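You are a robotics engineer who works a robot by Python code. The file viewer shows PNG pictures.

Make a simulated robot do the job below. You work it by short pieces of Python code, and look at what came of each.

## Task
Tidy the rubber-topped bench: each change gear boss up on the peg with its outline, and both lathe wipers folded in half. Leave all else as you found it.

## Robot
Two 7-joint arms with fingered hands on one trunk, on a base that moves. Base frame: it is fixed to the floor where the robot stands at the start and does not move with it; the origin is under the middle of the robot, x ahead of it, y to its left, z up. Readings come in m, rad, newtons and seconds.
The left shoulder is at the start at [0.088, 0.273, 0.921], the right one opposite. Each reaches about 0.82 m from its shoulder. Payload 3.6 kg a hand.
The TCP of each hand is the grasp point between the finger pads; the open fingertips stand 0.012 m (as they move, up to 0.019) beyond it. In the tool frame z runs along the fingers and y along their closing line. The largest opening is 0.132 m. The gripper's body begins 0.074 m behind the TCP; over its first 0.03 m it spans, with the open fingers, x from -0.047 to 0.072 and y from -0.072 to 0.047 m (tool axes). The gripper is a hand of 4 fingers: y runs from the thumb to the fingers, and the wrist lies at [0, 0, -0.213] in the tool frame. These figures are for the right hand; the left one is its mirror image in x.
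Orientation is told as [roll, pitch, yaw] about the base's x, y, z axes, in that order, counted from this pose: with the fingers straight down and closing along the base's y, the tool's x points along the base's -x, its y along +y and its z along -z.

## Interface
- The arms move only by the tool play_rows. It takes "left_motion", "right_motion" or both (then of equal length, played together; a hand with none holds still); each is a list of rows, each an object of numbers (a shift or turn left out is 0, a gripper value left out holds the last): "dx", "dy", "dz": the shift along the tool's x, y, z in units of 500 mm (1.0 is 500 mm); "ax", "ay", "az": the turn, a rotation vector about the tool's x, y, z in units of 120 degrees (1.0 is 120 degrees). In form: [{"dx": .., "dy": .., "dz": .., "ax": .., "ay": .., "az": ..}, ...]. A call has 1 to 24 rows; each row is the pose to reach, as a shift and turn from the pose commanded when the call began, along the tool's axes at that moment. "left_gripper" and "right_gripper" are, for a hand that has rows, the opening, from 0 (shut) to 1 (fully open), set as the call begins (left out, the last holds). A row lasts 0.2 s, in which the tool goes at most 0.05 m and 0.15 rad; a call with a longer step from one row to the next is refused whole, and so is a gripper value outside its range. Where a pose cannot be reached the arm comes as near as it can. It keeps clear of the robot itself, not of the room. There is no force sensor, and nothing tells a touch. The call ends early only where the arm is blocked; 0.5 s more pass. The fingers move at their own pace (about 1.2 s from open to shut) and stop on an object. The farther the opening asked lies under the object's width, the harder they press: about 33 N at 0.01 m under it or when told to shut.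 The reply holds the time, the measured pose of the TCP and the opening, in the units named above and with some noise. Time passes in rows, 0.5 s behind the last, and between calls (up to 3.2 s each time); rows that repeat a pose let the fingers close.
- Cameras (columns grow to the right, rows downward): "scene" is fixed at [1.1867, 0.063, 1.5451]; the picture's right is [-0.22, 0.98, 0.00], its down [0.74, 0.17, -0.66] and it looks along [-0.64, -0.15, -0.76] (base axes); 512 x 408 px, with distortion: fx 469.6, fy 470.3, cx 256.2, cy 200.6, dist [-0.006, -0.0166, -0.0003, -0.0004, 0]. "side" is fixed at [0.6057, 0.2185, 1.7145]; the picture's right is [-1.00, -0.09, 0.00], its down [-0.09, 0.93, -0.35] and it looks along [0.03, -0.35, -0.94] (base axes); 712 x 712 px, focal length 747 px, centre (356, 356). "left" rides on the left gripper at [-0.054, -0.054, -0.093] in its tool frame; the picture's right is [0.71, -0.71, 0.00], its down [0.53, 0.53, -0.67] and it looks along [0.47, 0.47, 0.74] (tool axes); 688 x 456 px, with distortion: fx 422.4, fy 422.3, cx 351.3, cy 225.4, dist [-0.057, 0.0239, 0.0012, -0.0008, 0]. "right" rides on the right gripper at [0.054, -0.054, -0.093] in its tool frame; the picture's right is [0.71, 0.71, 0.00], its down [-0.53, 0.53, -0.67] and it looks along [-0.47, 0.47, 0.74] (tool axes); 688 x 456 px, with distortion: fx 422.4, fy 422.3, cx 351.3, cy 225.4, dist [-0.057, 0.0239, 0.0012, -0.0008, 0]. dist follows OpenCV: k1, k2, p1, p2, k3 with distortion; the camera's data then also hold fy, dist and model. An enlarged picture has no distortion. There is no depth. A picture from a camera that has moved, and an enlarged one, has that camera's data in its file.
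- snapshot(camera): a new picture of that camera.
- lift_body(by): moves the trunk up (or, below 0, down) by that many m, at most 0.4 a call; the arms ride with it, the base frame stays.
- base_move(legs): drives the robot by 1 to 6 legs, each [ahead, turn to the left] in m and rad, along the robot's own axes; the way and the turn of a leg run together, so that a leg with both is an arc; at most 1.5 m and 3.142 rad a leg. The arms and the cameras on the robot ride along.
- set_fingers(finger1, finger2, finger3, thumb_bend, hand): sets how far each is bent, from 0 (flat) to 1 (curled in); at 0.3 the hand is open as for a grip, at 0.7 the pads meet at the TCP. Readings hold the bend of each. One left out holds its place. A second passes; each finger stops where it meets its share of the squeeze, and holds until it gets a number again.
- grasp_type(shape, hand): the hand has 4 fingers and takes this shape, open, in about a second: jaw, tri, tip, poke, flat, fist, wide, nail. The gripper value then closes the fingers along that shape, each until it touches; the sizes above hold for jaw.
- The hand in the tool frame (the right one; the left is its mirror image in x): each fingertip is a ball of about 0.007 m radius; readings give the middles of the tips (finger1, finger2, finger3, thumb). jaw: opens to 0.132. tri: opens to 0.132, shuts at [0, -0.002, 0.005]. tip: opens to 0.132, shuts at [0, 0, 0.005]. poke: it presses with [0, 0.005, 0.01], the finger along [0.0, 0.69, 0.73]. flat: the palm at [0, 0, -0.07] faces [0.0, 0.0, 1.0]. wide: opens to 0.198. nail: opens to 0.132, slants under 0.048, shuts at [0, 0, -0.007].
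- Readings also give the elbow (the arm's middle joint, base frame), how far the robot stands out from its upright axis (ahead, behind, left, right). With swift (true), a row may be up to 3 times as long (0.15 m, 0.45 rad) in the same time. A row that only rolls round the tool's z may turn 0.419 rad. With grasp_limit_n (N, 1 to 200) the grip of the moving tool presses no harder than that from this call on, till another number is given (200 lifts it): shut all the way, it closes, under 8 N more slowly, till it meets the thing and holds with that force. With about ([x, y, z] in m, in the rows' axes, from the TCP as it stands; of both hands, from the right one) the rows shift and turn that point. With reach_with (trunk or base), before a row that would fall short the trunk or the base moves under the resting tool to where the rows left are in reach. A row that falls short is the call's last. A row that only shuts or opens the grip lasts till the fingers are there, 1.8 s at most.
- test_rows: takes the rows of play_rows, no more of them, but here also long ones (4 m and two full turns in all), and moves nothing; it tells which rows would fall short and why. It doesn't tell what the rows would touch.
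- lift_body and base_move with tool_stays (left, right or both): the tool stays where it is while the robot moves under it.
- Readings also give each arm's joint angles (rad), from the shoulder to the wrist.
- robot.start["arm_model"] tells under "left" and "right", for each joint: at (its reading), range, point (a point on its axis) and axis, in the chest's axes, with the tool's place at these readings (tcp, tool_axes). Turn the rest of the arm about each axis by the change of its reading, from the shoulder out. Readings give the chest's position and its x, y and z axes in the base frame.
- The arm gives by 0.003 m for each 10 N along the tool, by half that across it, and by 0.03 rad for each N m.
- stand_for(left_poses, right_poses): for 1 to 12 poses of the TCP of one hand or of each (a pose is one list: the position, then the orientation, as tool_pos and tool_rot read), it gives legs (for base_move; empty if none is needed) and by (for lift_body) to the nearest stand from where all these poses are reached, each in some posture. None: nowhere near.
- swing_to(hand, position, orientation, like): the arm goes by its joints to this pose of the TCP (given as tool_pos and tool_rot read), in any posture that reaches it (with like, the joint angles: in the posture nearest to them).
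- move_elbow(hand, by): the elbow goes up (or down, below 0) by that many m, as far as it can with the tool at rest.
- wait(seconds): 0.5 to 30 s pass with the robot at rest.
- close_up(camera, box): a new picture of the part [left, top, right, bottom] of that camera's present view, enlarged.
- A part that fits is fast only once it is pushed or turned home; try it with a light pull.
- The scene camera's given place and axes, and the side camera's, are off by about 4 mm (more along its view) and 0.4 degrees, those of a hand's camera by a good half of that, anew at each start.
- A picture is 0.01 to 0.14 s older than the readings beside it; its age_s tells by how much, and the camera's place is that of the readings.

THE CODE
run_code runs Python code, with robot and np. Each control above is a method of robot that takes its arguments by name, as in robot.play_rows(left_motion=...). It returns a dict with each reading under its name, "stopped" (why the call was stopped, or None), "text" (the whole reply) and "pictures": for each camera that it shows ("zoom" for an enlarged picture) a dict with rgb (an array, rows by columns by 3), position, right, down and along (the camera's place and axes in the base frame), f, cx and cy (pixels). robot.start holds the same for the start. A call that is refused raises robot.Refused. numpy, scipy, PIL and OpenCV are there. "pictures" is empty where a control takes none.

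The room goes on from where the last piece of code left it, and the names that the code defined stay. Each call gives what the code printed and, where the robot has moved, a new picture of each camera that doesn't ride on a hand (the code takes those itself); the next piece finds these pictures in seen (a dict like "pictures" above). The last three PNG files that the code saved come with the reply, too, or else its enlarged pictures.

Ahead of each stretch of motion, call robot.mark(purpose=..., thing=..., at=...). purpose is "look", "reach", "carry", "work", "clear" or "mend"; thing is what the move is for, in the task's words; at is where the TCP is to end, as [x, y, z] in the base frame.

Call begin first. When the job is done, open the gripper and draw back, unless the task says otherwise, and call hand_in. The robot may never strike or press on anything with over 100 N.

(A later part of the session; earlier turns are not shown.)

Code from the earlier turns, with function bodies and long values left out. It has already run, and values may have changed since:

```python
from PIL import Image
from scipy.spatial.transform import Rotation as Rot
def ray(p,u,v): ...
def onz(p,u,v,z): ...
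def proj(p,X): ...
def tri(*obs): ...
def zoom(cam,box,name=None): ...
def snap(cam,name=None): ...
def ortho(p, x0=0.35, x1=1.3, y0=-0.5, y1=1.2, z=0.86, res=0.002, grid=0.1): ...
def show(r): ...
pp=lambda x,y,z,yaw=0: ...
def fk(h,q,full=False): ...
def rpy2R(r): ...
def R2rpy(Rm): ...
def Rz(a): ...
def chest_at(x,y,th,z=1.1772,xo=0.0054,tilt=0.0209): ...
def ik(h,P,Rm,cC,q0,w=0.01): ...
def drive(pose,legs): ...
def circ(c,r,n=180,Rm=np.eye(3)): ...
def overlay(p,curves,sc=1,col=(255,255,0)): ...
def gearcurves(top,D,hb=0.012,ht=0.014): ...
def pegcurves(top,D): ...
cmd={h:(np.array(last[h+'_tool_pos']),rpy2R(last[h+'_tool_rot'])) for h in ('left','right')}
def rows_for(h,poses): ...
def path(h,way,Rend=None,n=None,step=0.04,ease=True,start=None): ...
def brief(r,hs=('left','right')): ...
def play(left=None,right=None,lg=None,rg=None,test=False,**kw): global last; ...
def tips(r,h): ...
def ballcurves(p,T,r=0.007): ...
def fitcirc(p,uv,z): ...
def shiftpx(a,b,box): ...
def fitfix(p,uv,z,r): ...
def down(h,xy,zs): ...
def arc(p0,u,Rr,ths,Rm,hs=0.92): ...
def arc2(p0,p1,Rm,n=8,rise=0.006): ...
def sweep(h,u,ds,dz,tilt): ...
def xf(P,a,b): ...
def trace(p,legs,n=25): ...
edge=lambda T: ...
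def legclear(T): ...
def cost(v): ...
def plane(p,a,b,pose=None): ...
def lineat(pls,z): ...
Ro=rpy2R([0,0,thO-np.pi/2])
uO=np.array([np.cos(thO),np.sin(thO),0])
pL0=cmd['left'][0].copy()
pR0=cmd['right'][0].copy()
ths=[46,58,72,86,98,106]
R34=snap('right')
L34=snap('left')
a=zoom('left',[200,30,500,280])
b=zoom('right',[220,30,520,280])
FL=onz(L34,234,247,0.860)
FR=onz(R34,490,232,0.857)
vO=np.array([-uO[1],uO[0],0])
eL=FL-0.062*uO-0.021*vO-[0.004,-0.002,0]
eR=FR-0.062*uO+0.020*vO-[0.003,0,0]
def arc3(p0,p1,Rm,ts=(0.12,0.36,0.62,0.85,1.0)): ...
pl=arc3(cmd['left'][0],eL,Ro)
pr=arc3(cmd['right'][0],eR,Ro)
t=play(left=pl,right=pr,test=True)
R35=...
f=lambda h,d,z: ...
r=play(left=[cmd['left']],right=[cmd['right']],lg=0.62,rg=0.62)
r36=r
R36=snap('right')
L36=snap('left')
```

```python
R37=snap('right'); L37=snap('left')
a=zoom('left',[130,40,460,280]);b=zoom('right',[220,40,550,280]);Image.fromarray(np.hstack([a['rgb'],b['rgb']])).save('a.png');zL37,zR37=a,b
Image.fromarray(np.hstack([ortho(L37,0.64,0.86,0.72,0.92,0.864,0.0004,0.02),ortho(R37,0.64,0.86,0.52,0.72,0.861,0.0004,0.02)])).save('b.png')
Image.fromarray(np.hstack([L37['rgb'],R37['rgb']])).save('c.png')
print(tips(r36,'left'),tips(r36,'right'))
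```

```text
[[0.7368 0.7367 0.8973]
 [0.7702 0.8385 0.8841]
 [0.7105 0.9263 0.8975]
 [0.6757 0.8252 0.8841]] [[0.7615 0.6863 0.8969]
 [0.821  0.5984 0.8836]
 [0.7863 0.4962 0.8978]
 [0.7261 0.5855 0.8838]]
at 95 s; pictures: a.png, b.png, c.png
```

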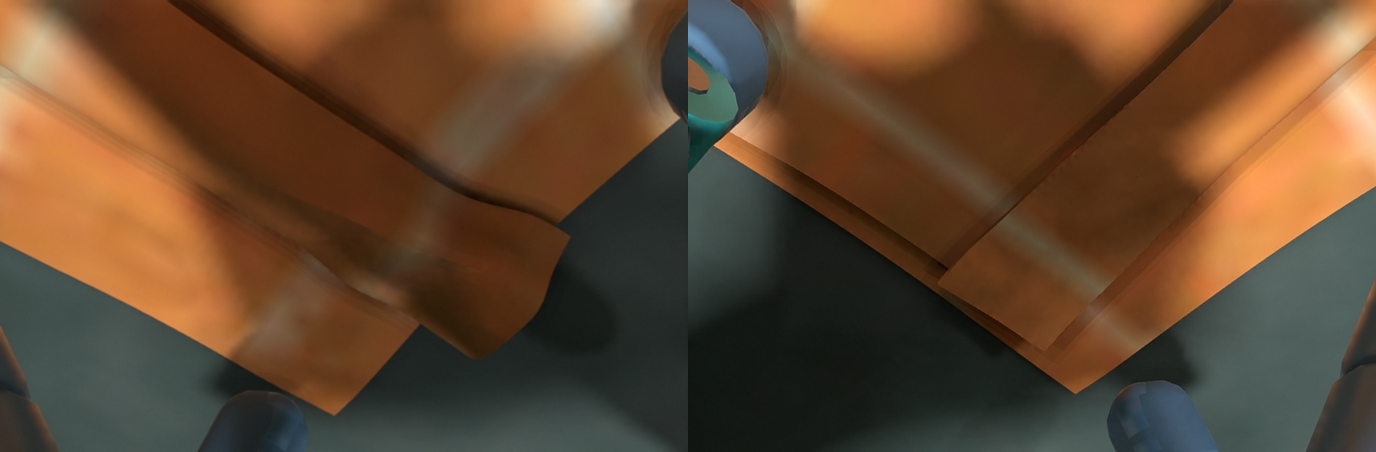

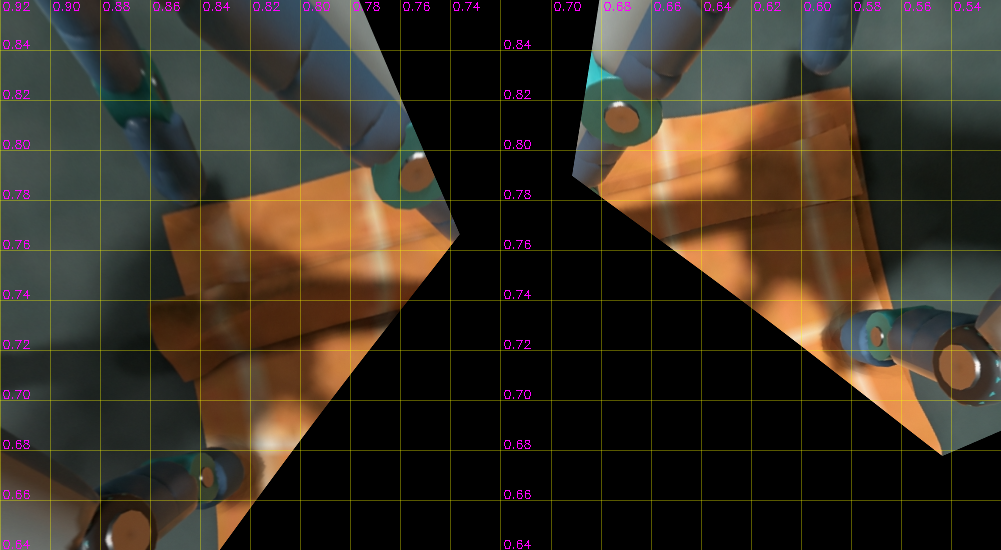

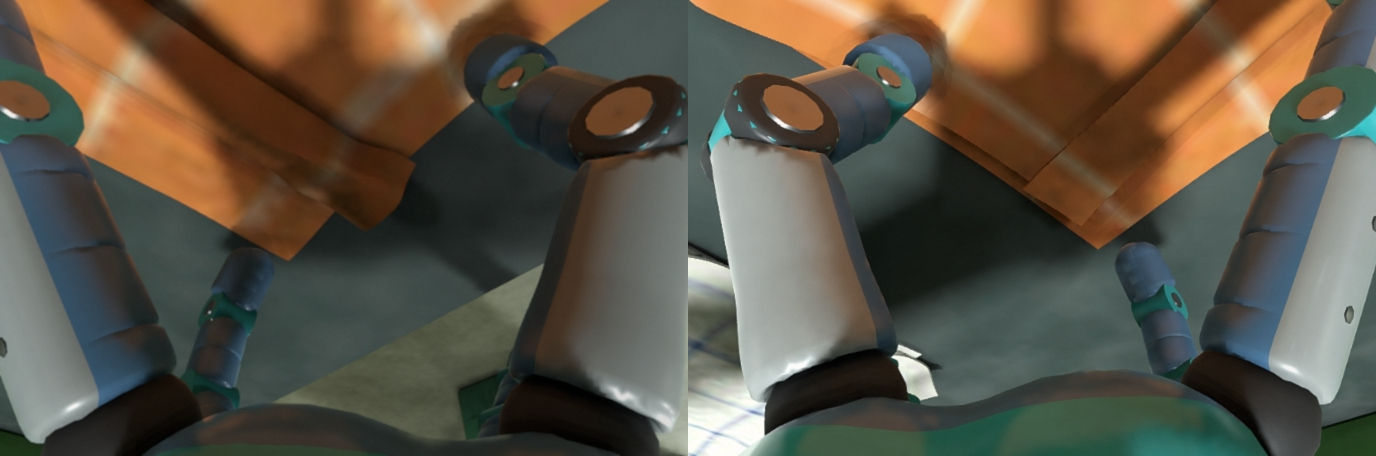

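```python
bias={h:np.array(r36[h+'_tool_pos'])-cmd[h][0] for h in ('left','right')};bias['left'][2]=0.002;bias['right'][2]=0.0004;print(bias)
T0={h:tips(r36,h)[3] for h in ('left','right')}
def thumbpose(h,d,z,tilt,off,side=0):
    Rm=Rot.from_rotvec(np.cross(uO,[0,0,1])*tilt).as_matrix()@Ro
    P=T0[h]+uO*d+vO*side;P[2]=z
    return (P-Rm@np.array([0,-off,0.0053])-bias[h],Rm)
pr=[thumbpose('right',*a) for a in ((0.008,0.880,0.01,0.044),(0.022,0.874,0.025,0.036),(0.035,0.8705,0.04,0.032),(0.048,0.8705,0.055,0.032),(0.061,0.8705,0.07,0.032),(0.073,0.8705,0.085,0.032))]
pl=[thumbpose('left',*a) for a in ((0.005,0.880,0.01,0.044,-0.002),(0.014,0.874,0.025,0.036,-0.005),(0.022,0.8705,0.04,0.032,-0.006),(0.035,0.8705,0.055,0.032,-0.006),(0.048,0.8705,0.07,0.032,-0.006),(0.060,0.8705,0.085,0.032,-0.006))]
pr2=[thumbpose('right',*a) for a in ((0.086,0.8708,0.10,0.032),(0.100,0.8715,0.12,0.032),(0.114,0.874,0.14,0.032),(0.124,0.882,0.16,0.032))]
pl2=[thumbpose('left',*a) for a in ((0.073,0.8708,0.10,0.032,-0.006),(0.088,0.8715,0.12,0.032,-0.006),(0.102,0.874,0.14,0.032,-0.006),(0.112,0.882,0.16,0.032,-0.006))]
t=play(left=pl+pl2,right=pr+pr2,test=True)
if t.startswith('every'):
    robot.mark(purpose='work',thing='orange lathe wiper, stroke the hem flat',at=[float(v) for v in pr2[-1][0]])
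    r=play(left=pl,right=pr,lg=0.38,rg=0.38); r38=r; print(tips(r,'left')[3],tips(r,'right')[3])
    R38=snap('right'); L38=snap('left'); Image.fromarray(np.hstack([L38['rgb'],R38['rgb']])).save('a.png')
```

```text
{'left': array([0.0047, 0.0012, 0.002 ]), 'right': array([0.0021, 0.    , 0.0004])}
every row is in reach
left fingertips at the last pose, as now bent (base frame): [[0.83, 0.741, 0.901], [0.866, 0.843, 0.895], [0.804, 0.931, 0.901], [0.772, 0.83, 0.879]]
right fingertips at the last pose, as now bent (base frame): [[0.866, 0.7, 0.9], [0.928, 0.613, 0.894], [0.891, 0.511, 0.901], [0.834, 0.6, 0.88]]
t 96.2 stopped None [("left joints allow a turn about the tool's z of", [0.524, -5.411]), ("right joints allow a turn about the tool's z of", [2.094, -4.189])]
left pos [0.7659, 0.8292, 0.8781] cmd [0.7625 0.8302 0.8765] rot [0.081, 0.001, -1.432] w 0.0503
   tips [[-0.0953, -0.0006, -0.0083], [-0.0002, 0.0318, 0.0056], [0.0957, 0.0003, -0.0081], [-0.0007, -0.0324, 0.0055]] bend [0.06, 0.55, 0.05, 0.55]
   q [1.384, 0.63, -1.428, 1.271, -1.656, 1.283, -2.389] elbow [0.4997, 0.9627, 1.1575]
right pos [0.8306, 0.5994, 0.8794] cmd [0.8276 0.5993 0.8781] rot [0.087, -0.002, -1.439] w 0.0498
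   tips [[0.0923, -0.0006, -0.0053], [-0.0002, 0.032, 0.0056], [-0.0891, 0.0009, -0.0038], [-0.0002, -0.0321, 0.0051]] bend [0.09, 0.55, 0.11, 0.55]
   q [1.74, 0.394, -1.983, 1.182, 1.96, -0.984, 1.171] elbow [0.7054, 0.3668, 1.2358]
[0.7345 0.8241 0.87  ] [0.7994 0.595  0.8715]
at 96 s; pictures: scene, side, a.png
```

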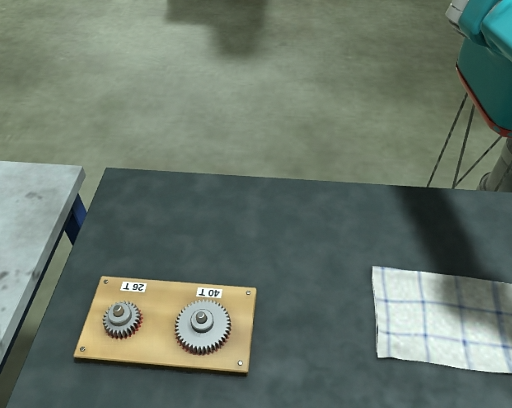

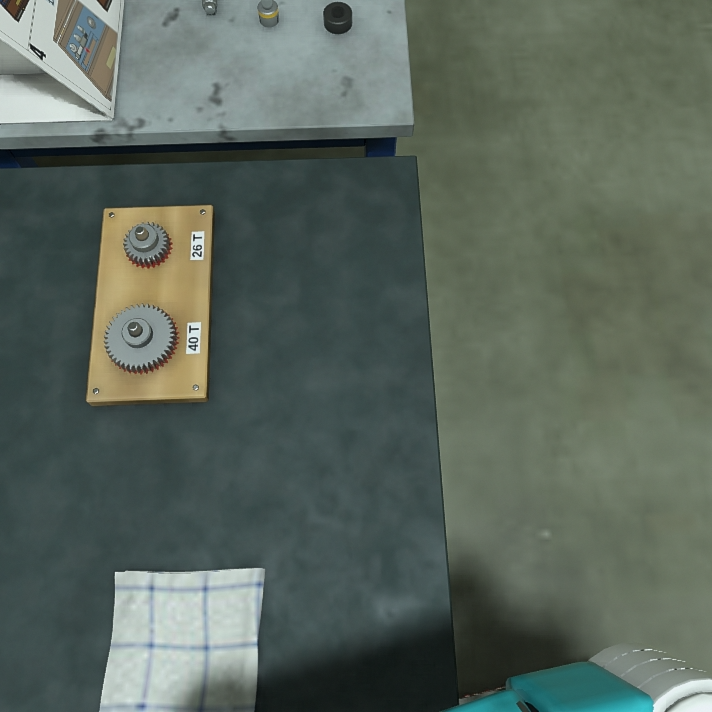

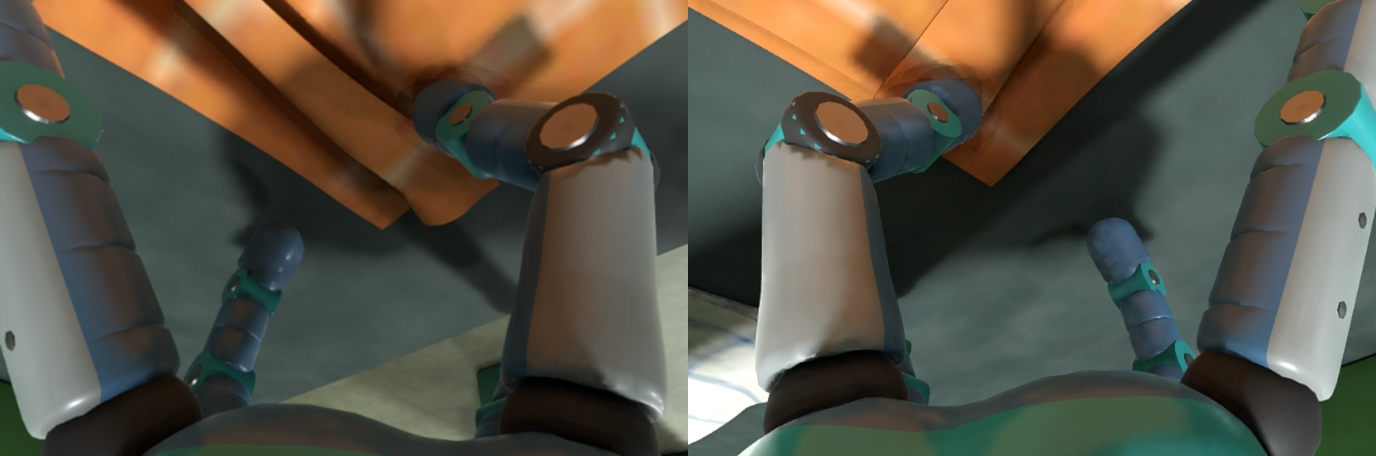

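```python
R39=snap('right'); L39=snap('left')
a=zoom('left',[250,0,600,240]);b=zoom('right',[80,0,430,240]);Image.fromarray(np.hstack([a['rgb'],b['rgb']])).save('a.png')
Image.fromarray(np.hstack([ortho(L39,0.64,0.86,0.72,0.92,0.864,0.0004,0.02),ortho(R39,0.64,0.86,0.52,0.72,0.861,0.0004,0.02)])).save('b.png')
```

```text
at 96 s; pictures: a.png, b.png
```

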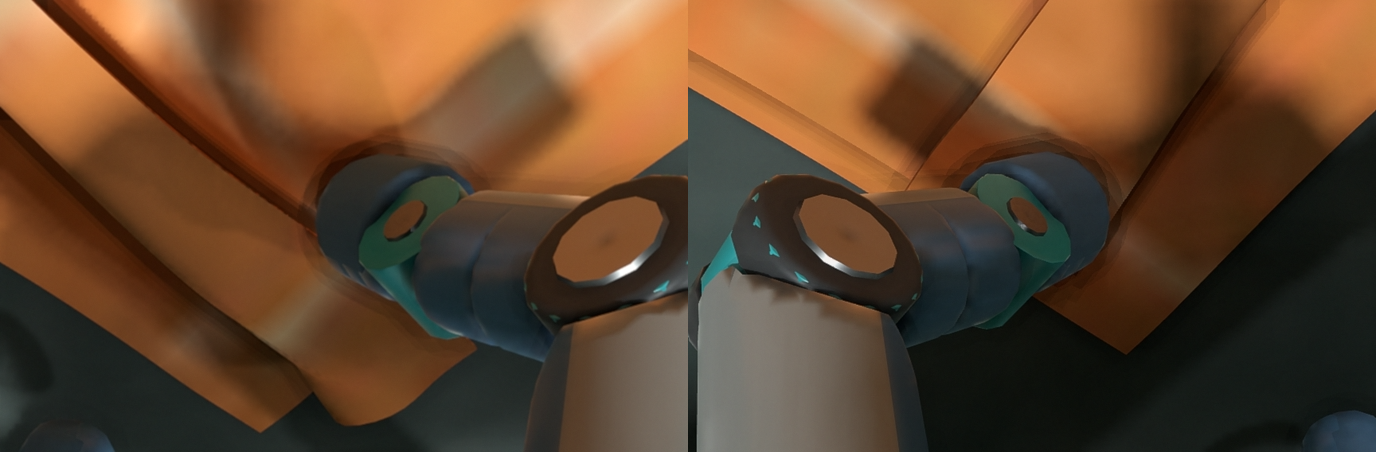

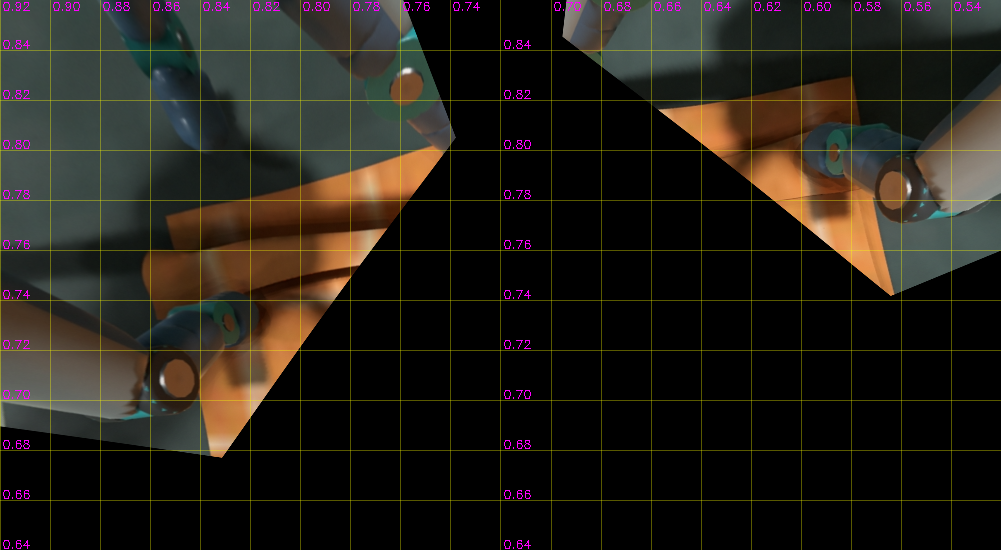

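```python
pl2=[thumbpose('left',*a) for a in ((0.070,0.8705,0.10,0.032,-0.006),(0.082,0.8705,0.115,0.032,-0.006),(0.094,0.8708,0.13,0.032,-0.006),(0.104,0.872,0.145,0.032,-0.006),(0.112,0.876,0.16,0.032,-0.006))]
pr2=[thumbpose('right',*a) for a in ((0.073,0.879,0.085,0.032,0),(0.064,0.884,0.08,0.032,0.002),(0.048,0.884,0.07,0.032,0.005),(0.036,0.882,0.06,0.032,0.008),(0.032,0.878,0.06,0.032,0.008))]
robot.mark(purpose='mend',thing='orange lathe wiper, stroke the hem flat',at=[float(v) for v in pr2[-1][0]])
r=play(left=pl2,right=pr2); r40=r; print(tips(r,'left')[3],tips(r,'right')[3])
R40=snap('right'); L40=snap('left'); Image.fromarray(np.hstack([L40['rgb'],R40['rgb']])).save('a.png')
Image.fromarray(np.hstack([ortho(L40,0.64,0.86,0.72,0.92,0.864,0.0004,0.02),ortho(R40,0.64,0.86,0.52,0.72,0.861,0.0004,0.02)])).save('b.png')
```

```text
t 97.7 stopped None [("left joints allow a turn about the tool's z of", [0.349, -5.585]), ("right joints allow a turn about the tool's z of", [2.094, -4.363])]
left pos [0.8189, 0.8367, 0.8852] cmd [0.8133 0.837  0.8843] rot [0.161, 0.006, -1.438] w 0.0504
   tips [[-0.0953, -0.0006, -0.0083], [-0.0002, 0.0318, 0.0056], [0.0957, 0.0003, -0.0081], [-0.0007, -0.0324, 0.0055]] bend [0.06, 0.55, 0.05, 0.55]
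   q [1.412, 0.52, -1.415, 1.025, -1.669, 1.236, -2.519] elbow [0.5207, 0.9297, 1.1574]
right pos [0.7902, 0.6018, 0.8856] cmd [0.7861 0.6018 0.8848] rot [0.068, -0.005, -1.441] w 0.0498
   tips [[0.0923, -0.0006, -0.0053], [-0.0002, 0.032, 0.0056], [-0.0891, 0.0009, -0.0038], [-0.0002, -0.0321, 0.0051]] bend [0.09, 0.55, 0.11, 0.55]
   q [1.803, 0.407, -2.007, 1.344, 1.957, -0.946, 1.299] elbow [0.7031, 0.3688, 1.2567]
[0.7882 0.832  0.8746] [0.7588 0.5975 0.8783]
at 98 s; pictures: scene, side, a.png, b.png
```

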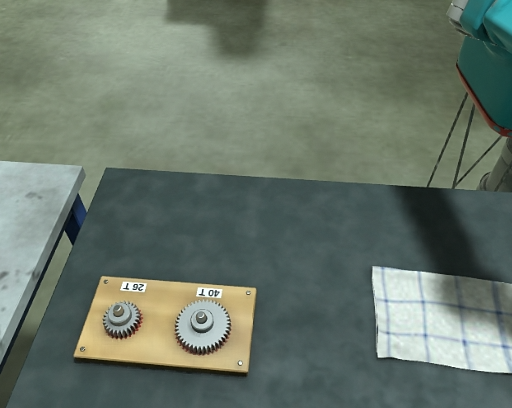

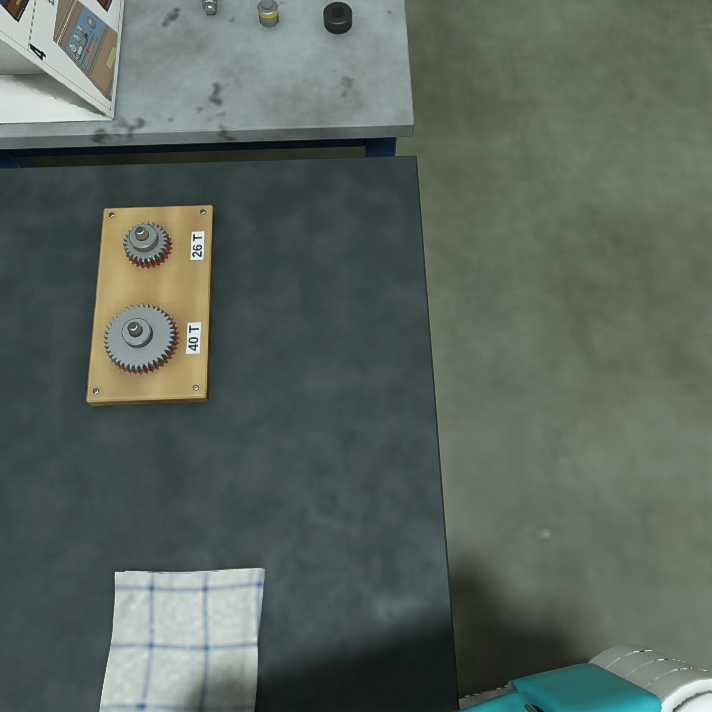

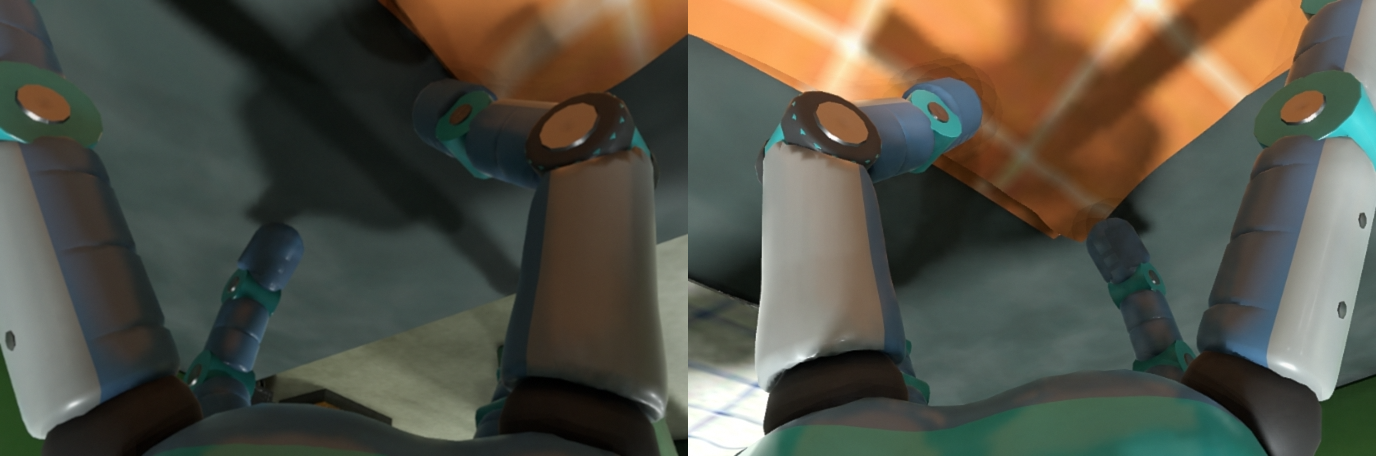

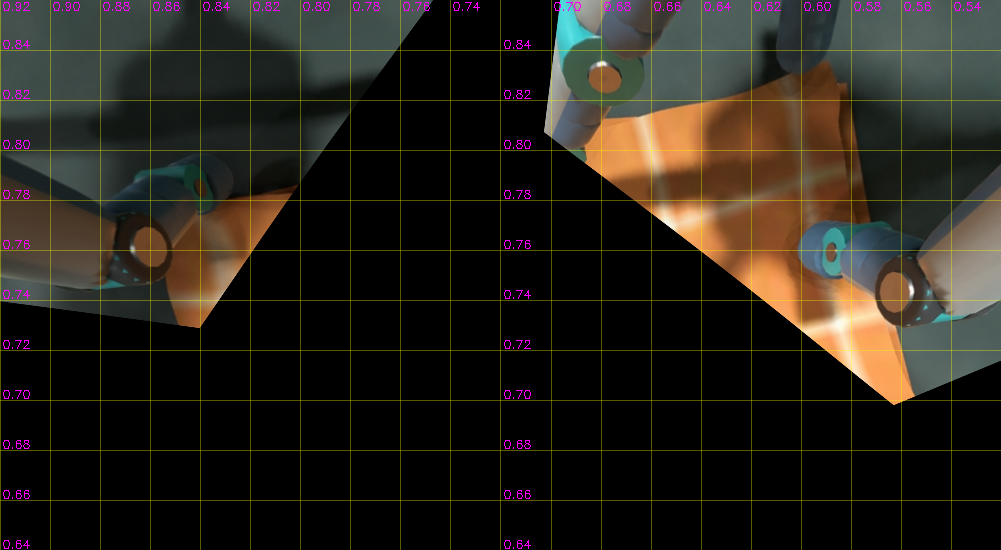

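```python
pl=path('left',[cmd['left'][0]+[-0.006,0,0.045],[0.73,0.81,1.02],[0.62,0.76,1.08]],Ro,n=10)
pr=path('right',[cmd['right'][0]+[-0.002,0,0.045],[0.755,0.575,1.02],[0.70,0.53,1.08]],Ro,n=10)
t=play(left=pl,right=pr,test=True)
if t.startswith('every'):
    robot.mark(purpose='clear',thing='orange lathe wiper',at=[0.70,0.53,1.08])
    r=play(left=pl,right=pr,lg=1,rg=1); r41=r
    R41=snap('right'); L41=snap('left'); Image.fromarray(np.hstack([L41['rgb'],R41['rgb']])).save('a.png')
    Image.fromarray(np.hstack([ortho(L41,0.56,0.92,0.6,0.92,0.862,0.0006,0.02),ortho(R41,0.56,0.92,0.14,0.66,0.859,0.0006,0.02)])).save('b.png')
```

```text
every row is in reach
left fingertips at the last pose, as now bent (base frame): [[0.637, 0.664, 1.089], [0.656, 0.763, 1.076], [0.612, 0.854, 1.091], [0.593, 0.754, 1.076]]
right fingertips at the last pose, as now bent (base frame): [[0.69, 0.622, 1.085], [0.733, 0.535, 1.075], [0.713, 0.441, 1.084], [0.67, 0.526, 1.075]]
t 100.2 stopped None [("left joints allow a turn about the tool's z of", [1.047, -5.585]), ("right joints allow a turn about the tool's z of", [2.094, -4.538])]
left pos [0.6257, 0.7603, 1.0796] cmd [0.62 0.76 1.08] rot [0.002, 0.001, -1.433] w 0.1305
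   tips [[-0.0953, -0.0006, -0.0083], [-0.0002, 0.0732, 0.0052], [0.0957, 0.0003, -0.0081], [-0.0006, -0.0731, 0.0049]] bend [0.06, 0.3, 0.05, 0.31]
   q [1.686, 0.901, -1.243, 1.915, -1.3, 1.606, -1.937] elbow [0.4621, 0.9965, 1.2752]
right pos [0.7012, 0.5295, 1.0784] cmd [0.7  0.53 1.08] rot [0.007, -0.001, -1.436] w 0.131
   tips [[0.0923, -0.0006, -0.0053], [0.0003, 0.0733, 0.0051], [-0.0891, 0.0009, -0.0038], [-0.0003, -0.0723, 0.0049]] bend [0.09, 0.3, 0.11, 0.31]
   q [2.192, 0.826, -1.874, 1.869, 2.166, -1.168, 1.393] elbow [0.6627, 0.2603, 1.3913]
at 100 s; pictures: scene, side, a.png, b.png
```

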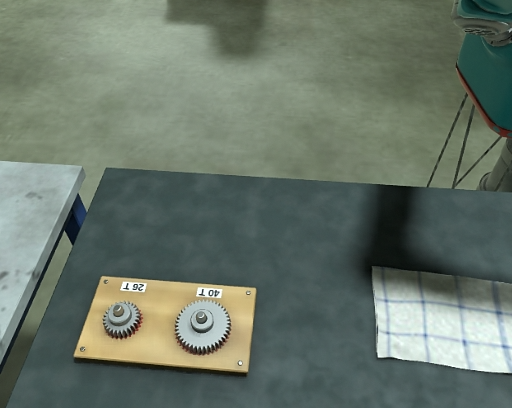

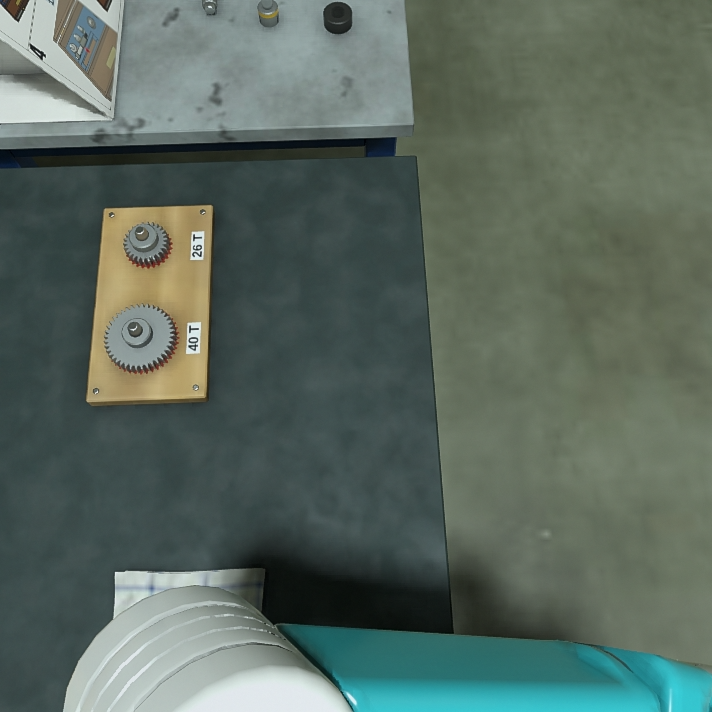

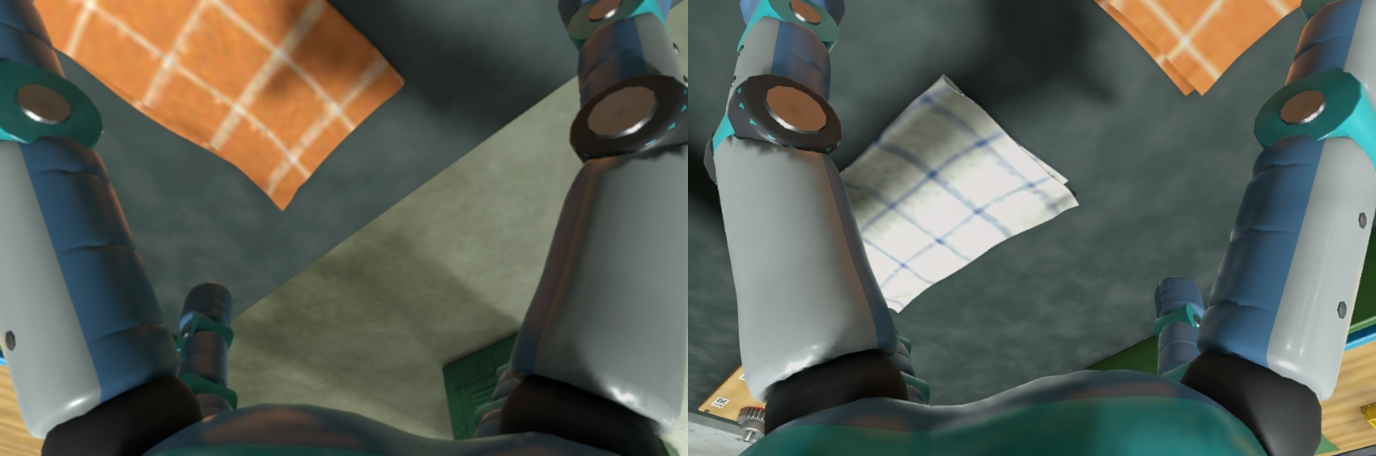

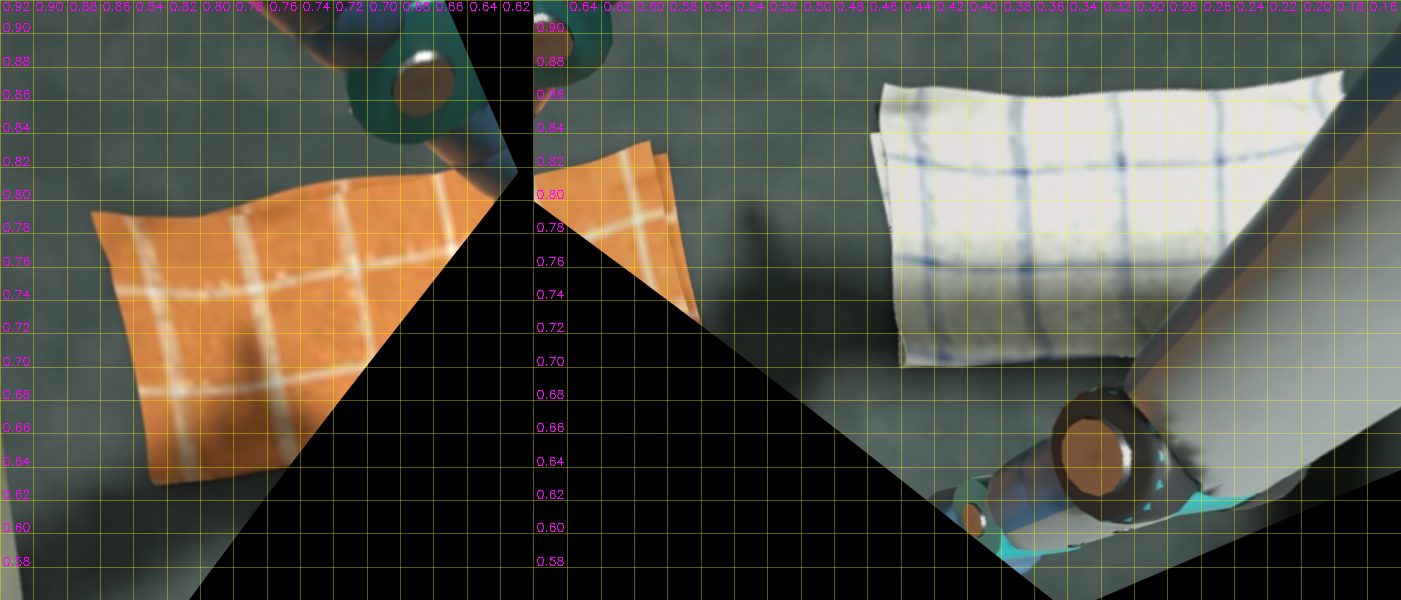

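```python
zw=zoom('right',[230,60,430,230],'a'); zo=zoom('left',[180,60,420,230],'b')
print('top',tri((R41,390,205),(R34,363,339),(R35,265,375),(R37,250,396)))
print('bottom',tri((R41,379,180),(R34,350,309),(R35,250,336)))
print('fold',onz(R41,257,74,0.859),onz(R41,257,74,0.87))
print('orange top L',onz(L41,283,210,0.864),'bottom',FL,onz(L37,290,261,0.860),'R',onz(R41,514,95,0.861),onz(R41,499,96,0.858))
Image.fromarray(ortho(zw,0.66,0.90,0.34,0.50,0.859,0.00025,0.02)).save('c.png')
```

```text
top (array([0.858 , 0.4558, 0.8756]), [0.000338445803184299, 0.0005634593502349529, 0.00010167996944939977, 0.00033630755584130494])
bottom (array([0.8396, 0.4576, 0.8591]), [0.00044759803647982226, 0.0008579166288307872, 0.0007038831664785031])
fold [0.7005 0.4416 0.859 ] [0.6984 0.4463 0.87  ]
orange top L [0.7906 0.8648 0.864 ] bottom [0.7774 0.8568 0.86  ] [0.7767 0.8589 0.86  ] R [0.8348 0.5913 0.861 ] [0.8302 0.5814 0.858 ]
at 100 s; pictures: a.png, b.png, c.png
```

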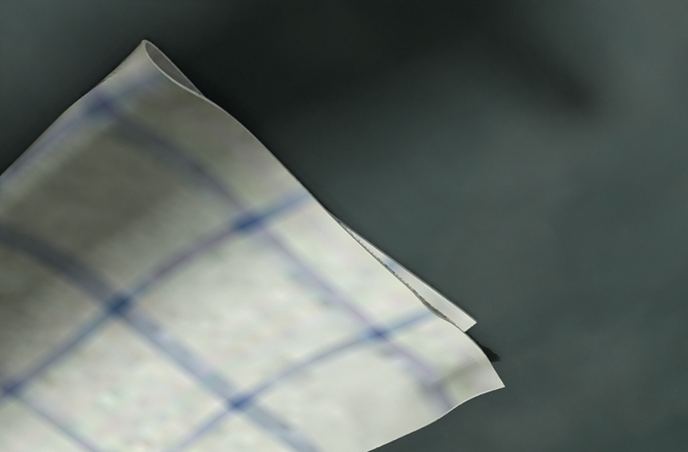

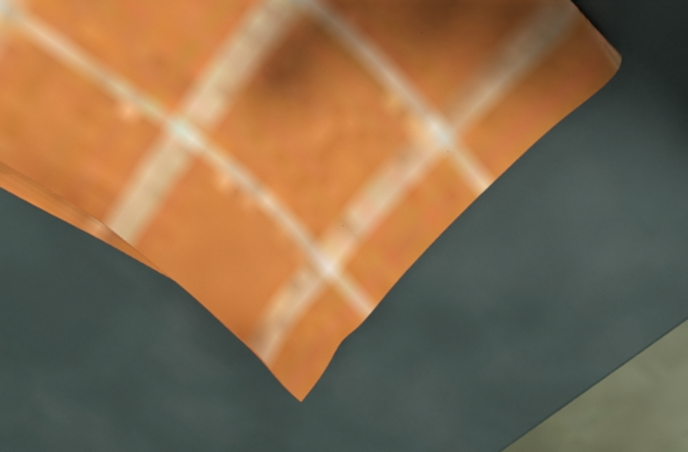

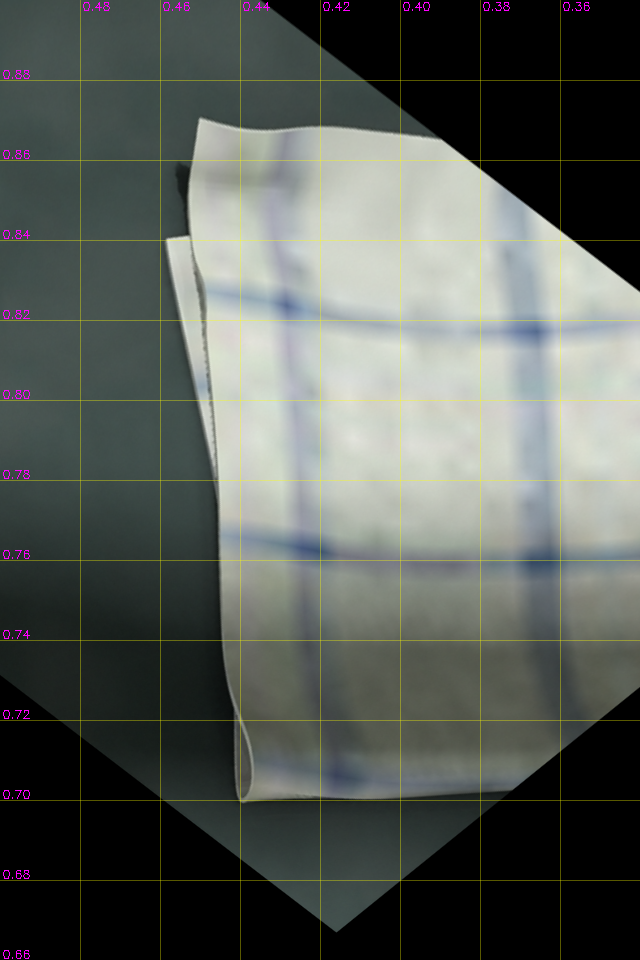

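Request:
hand_in()

```text
Handed in.
```

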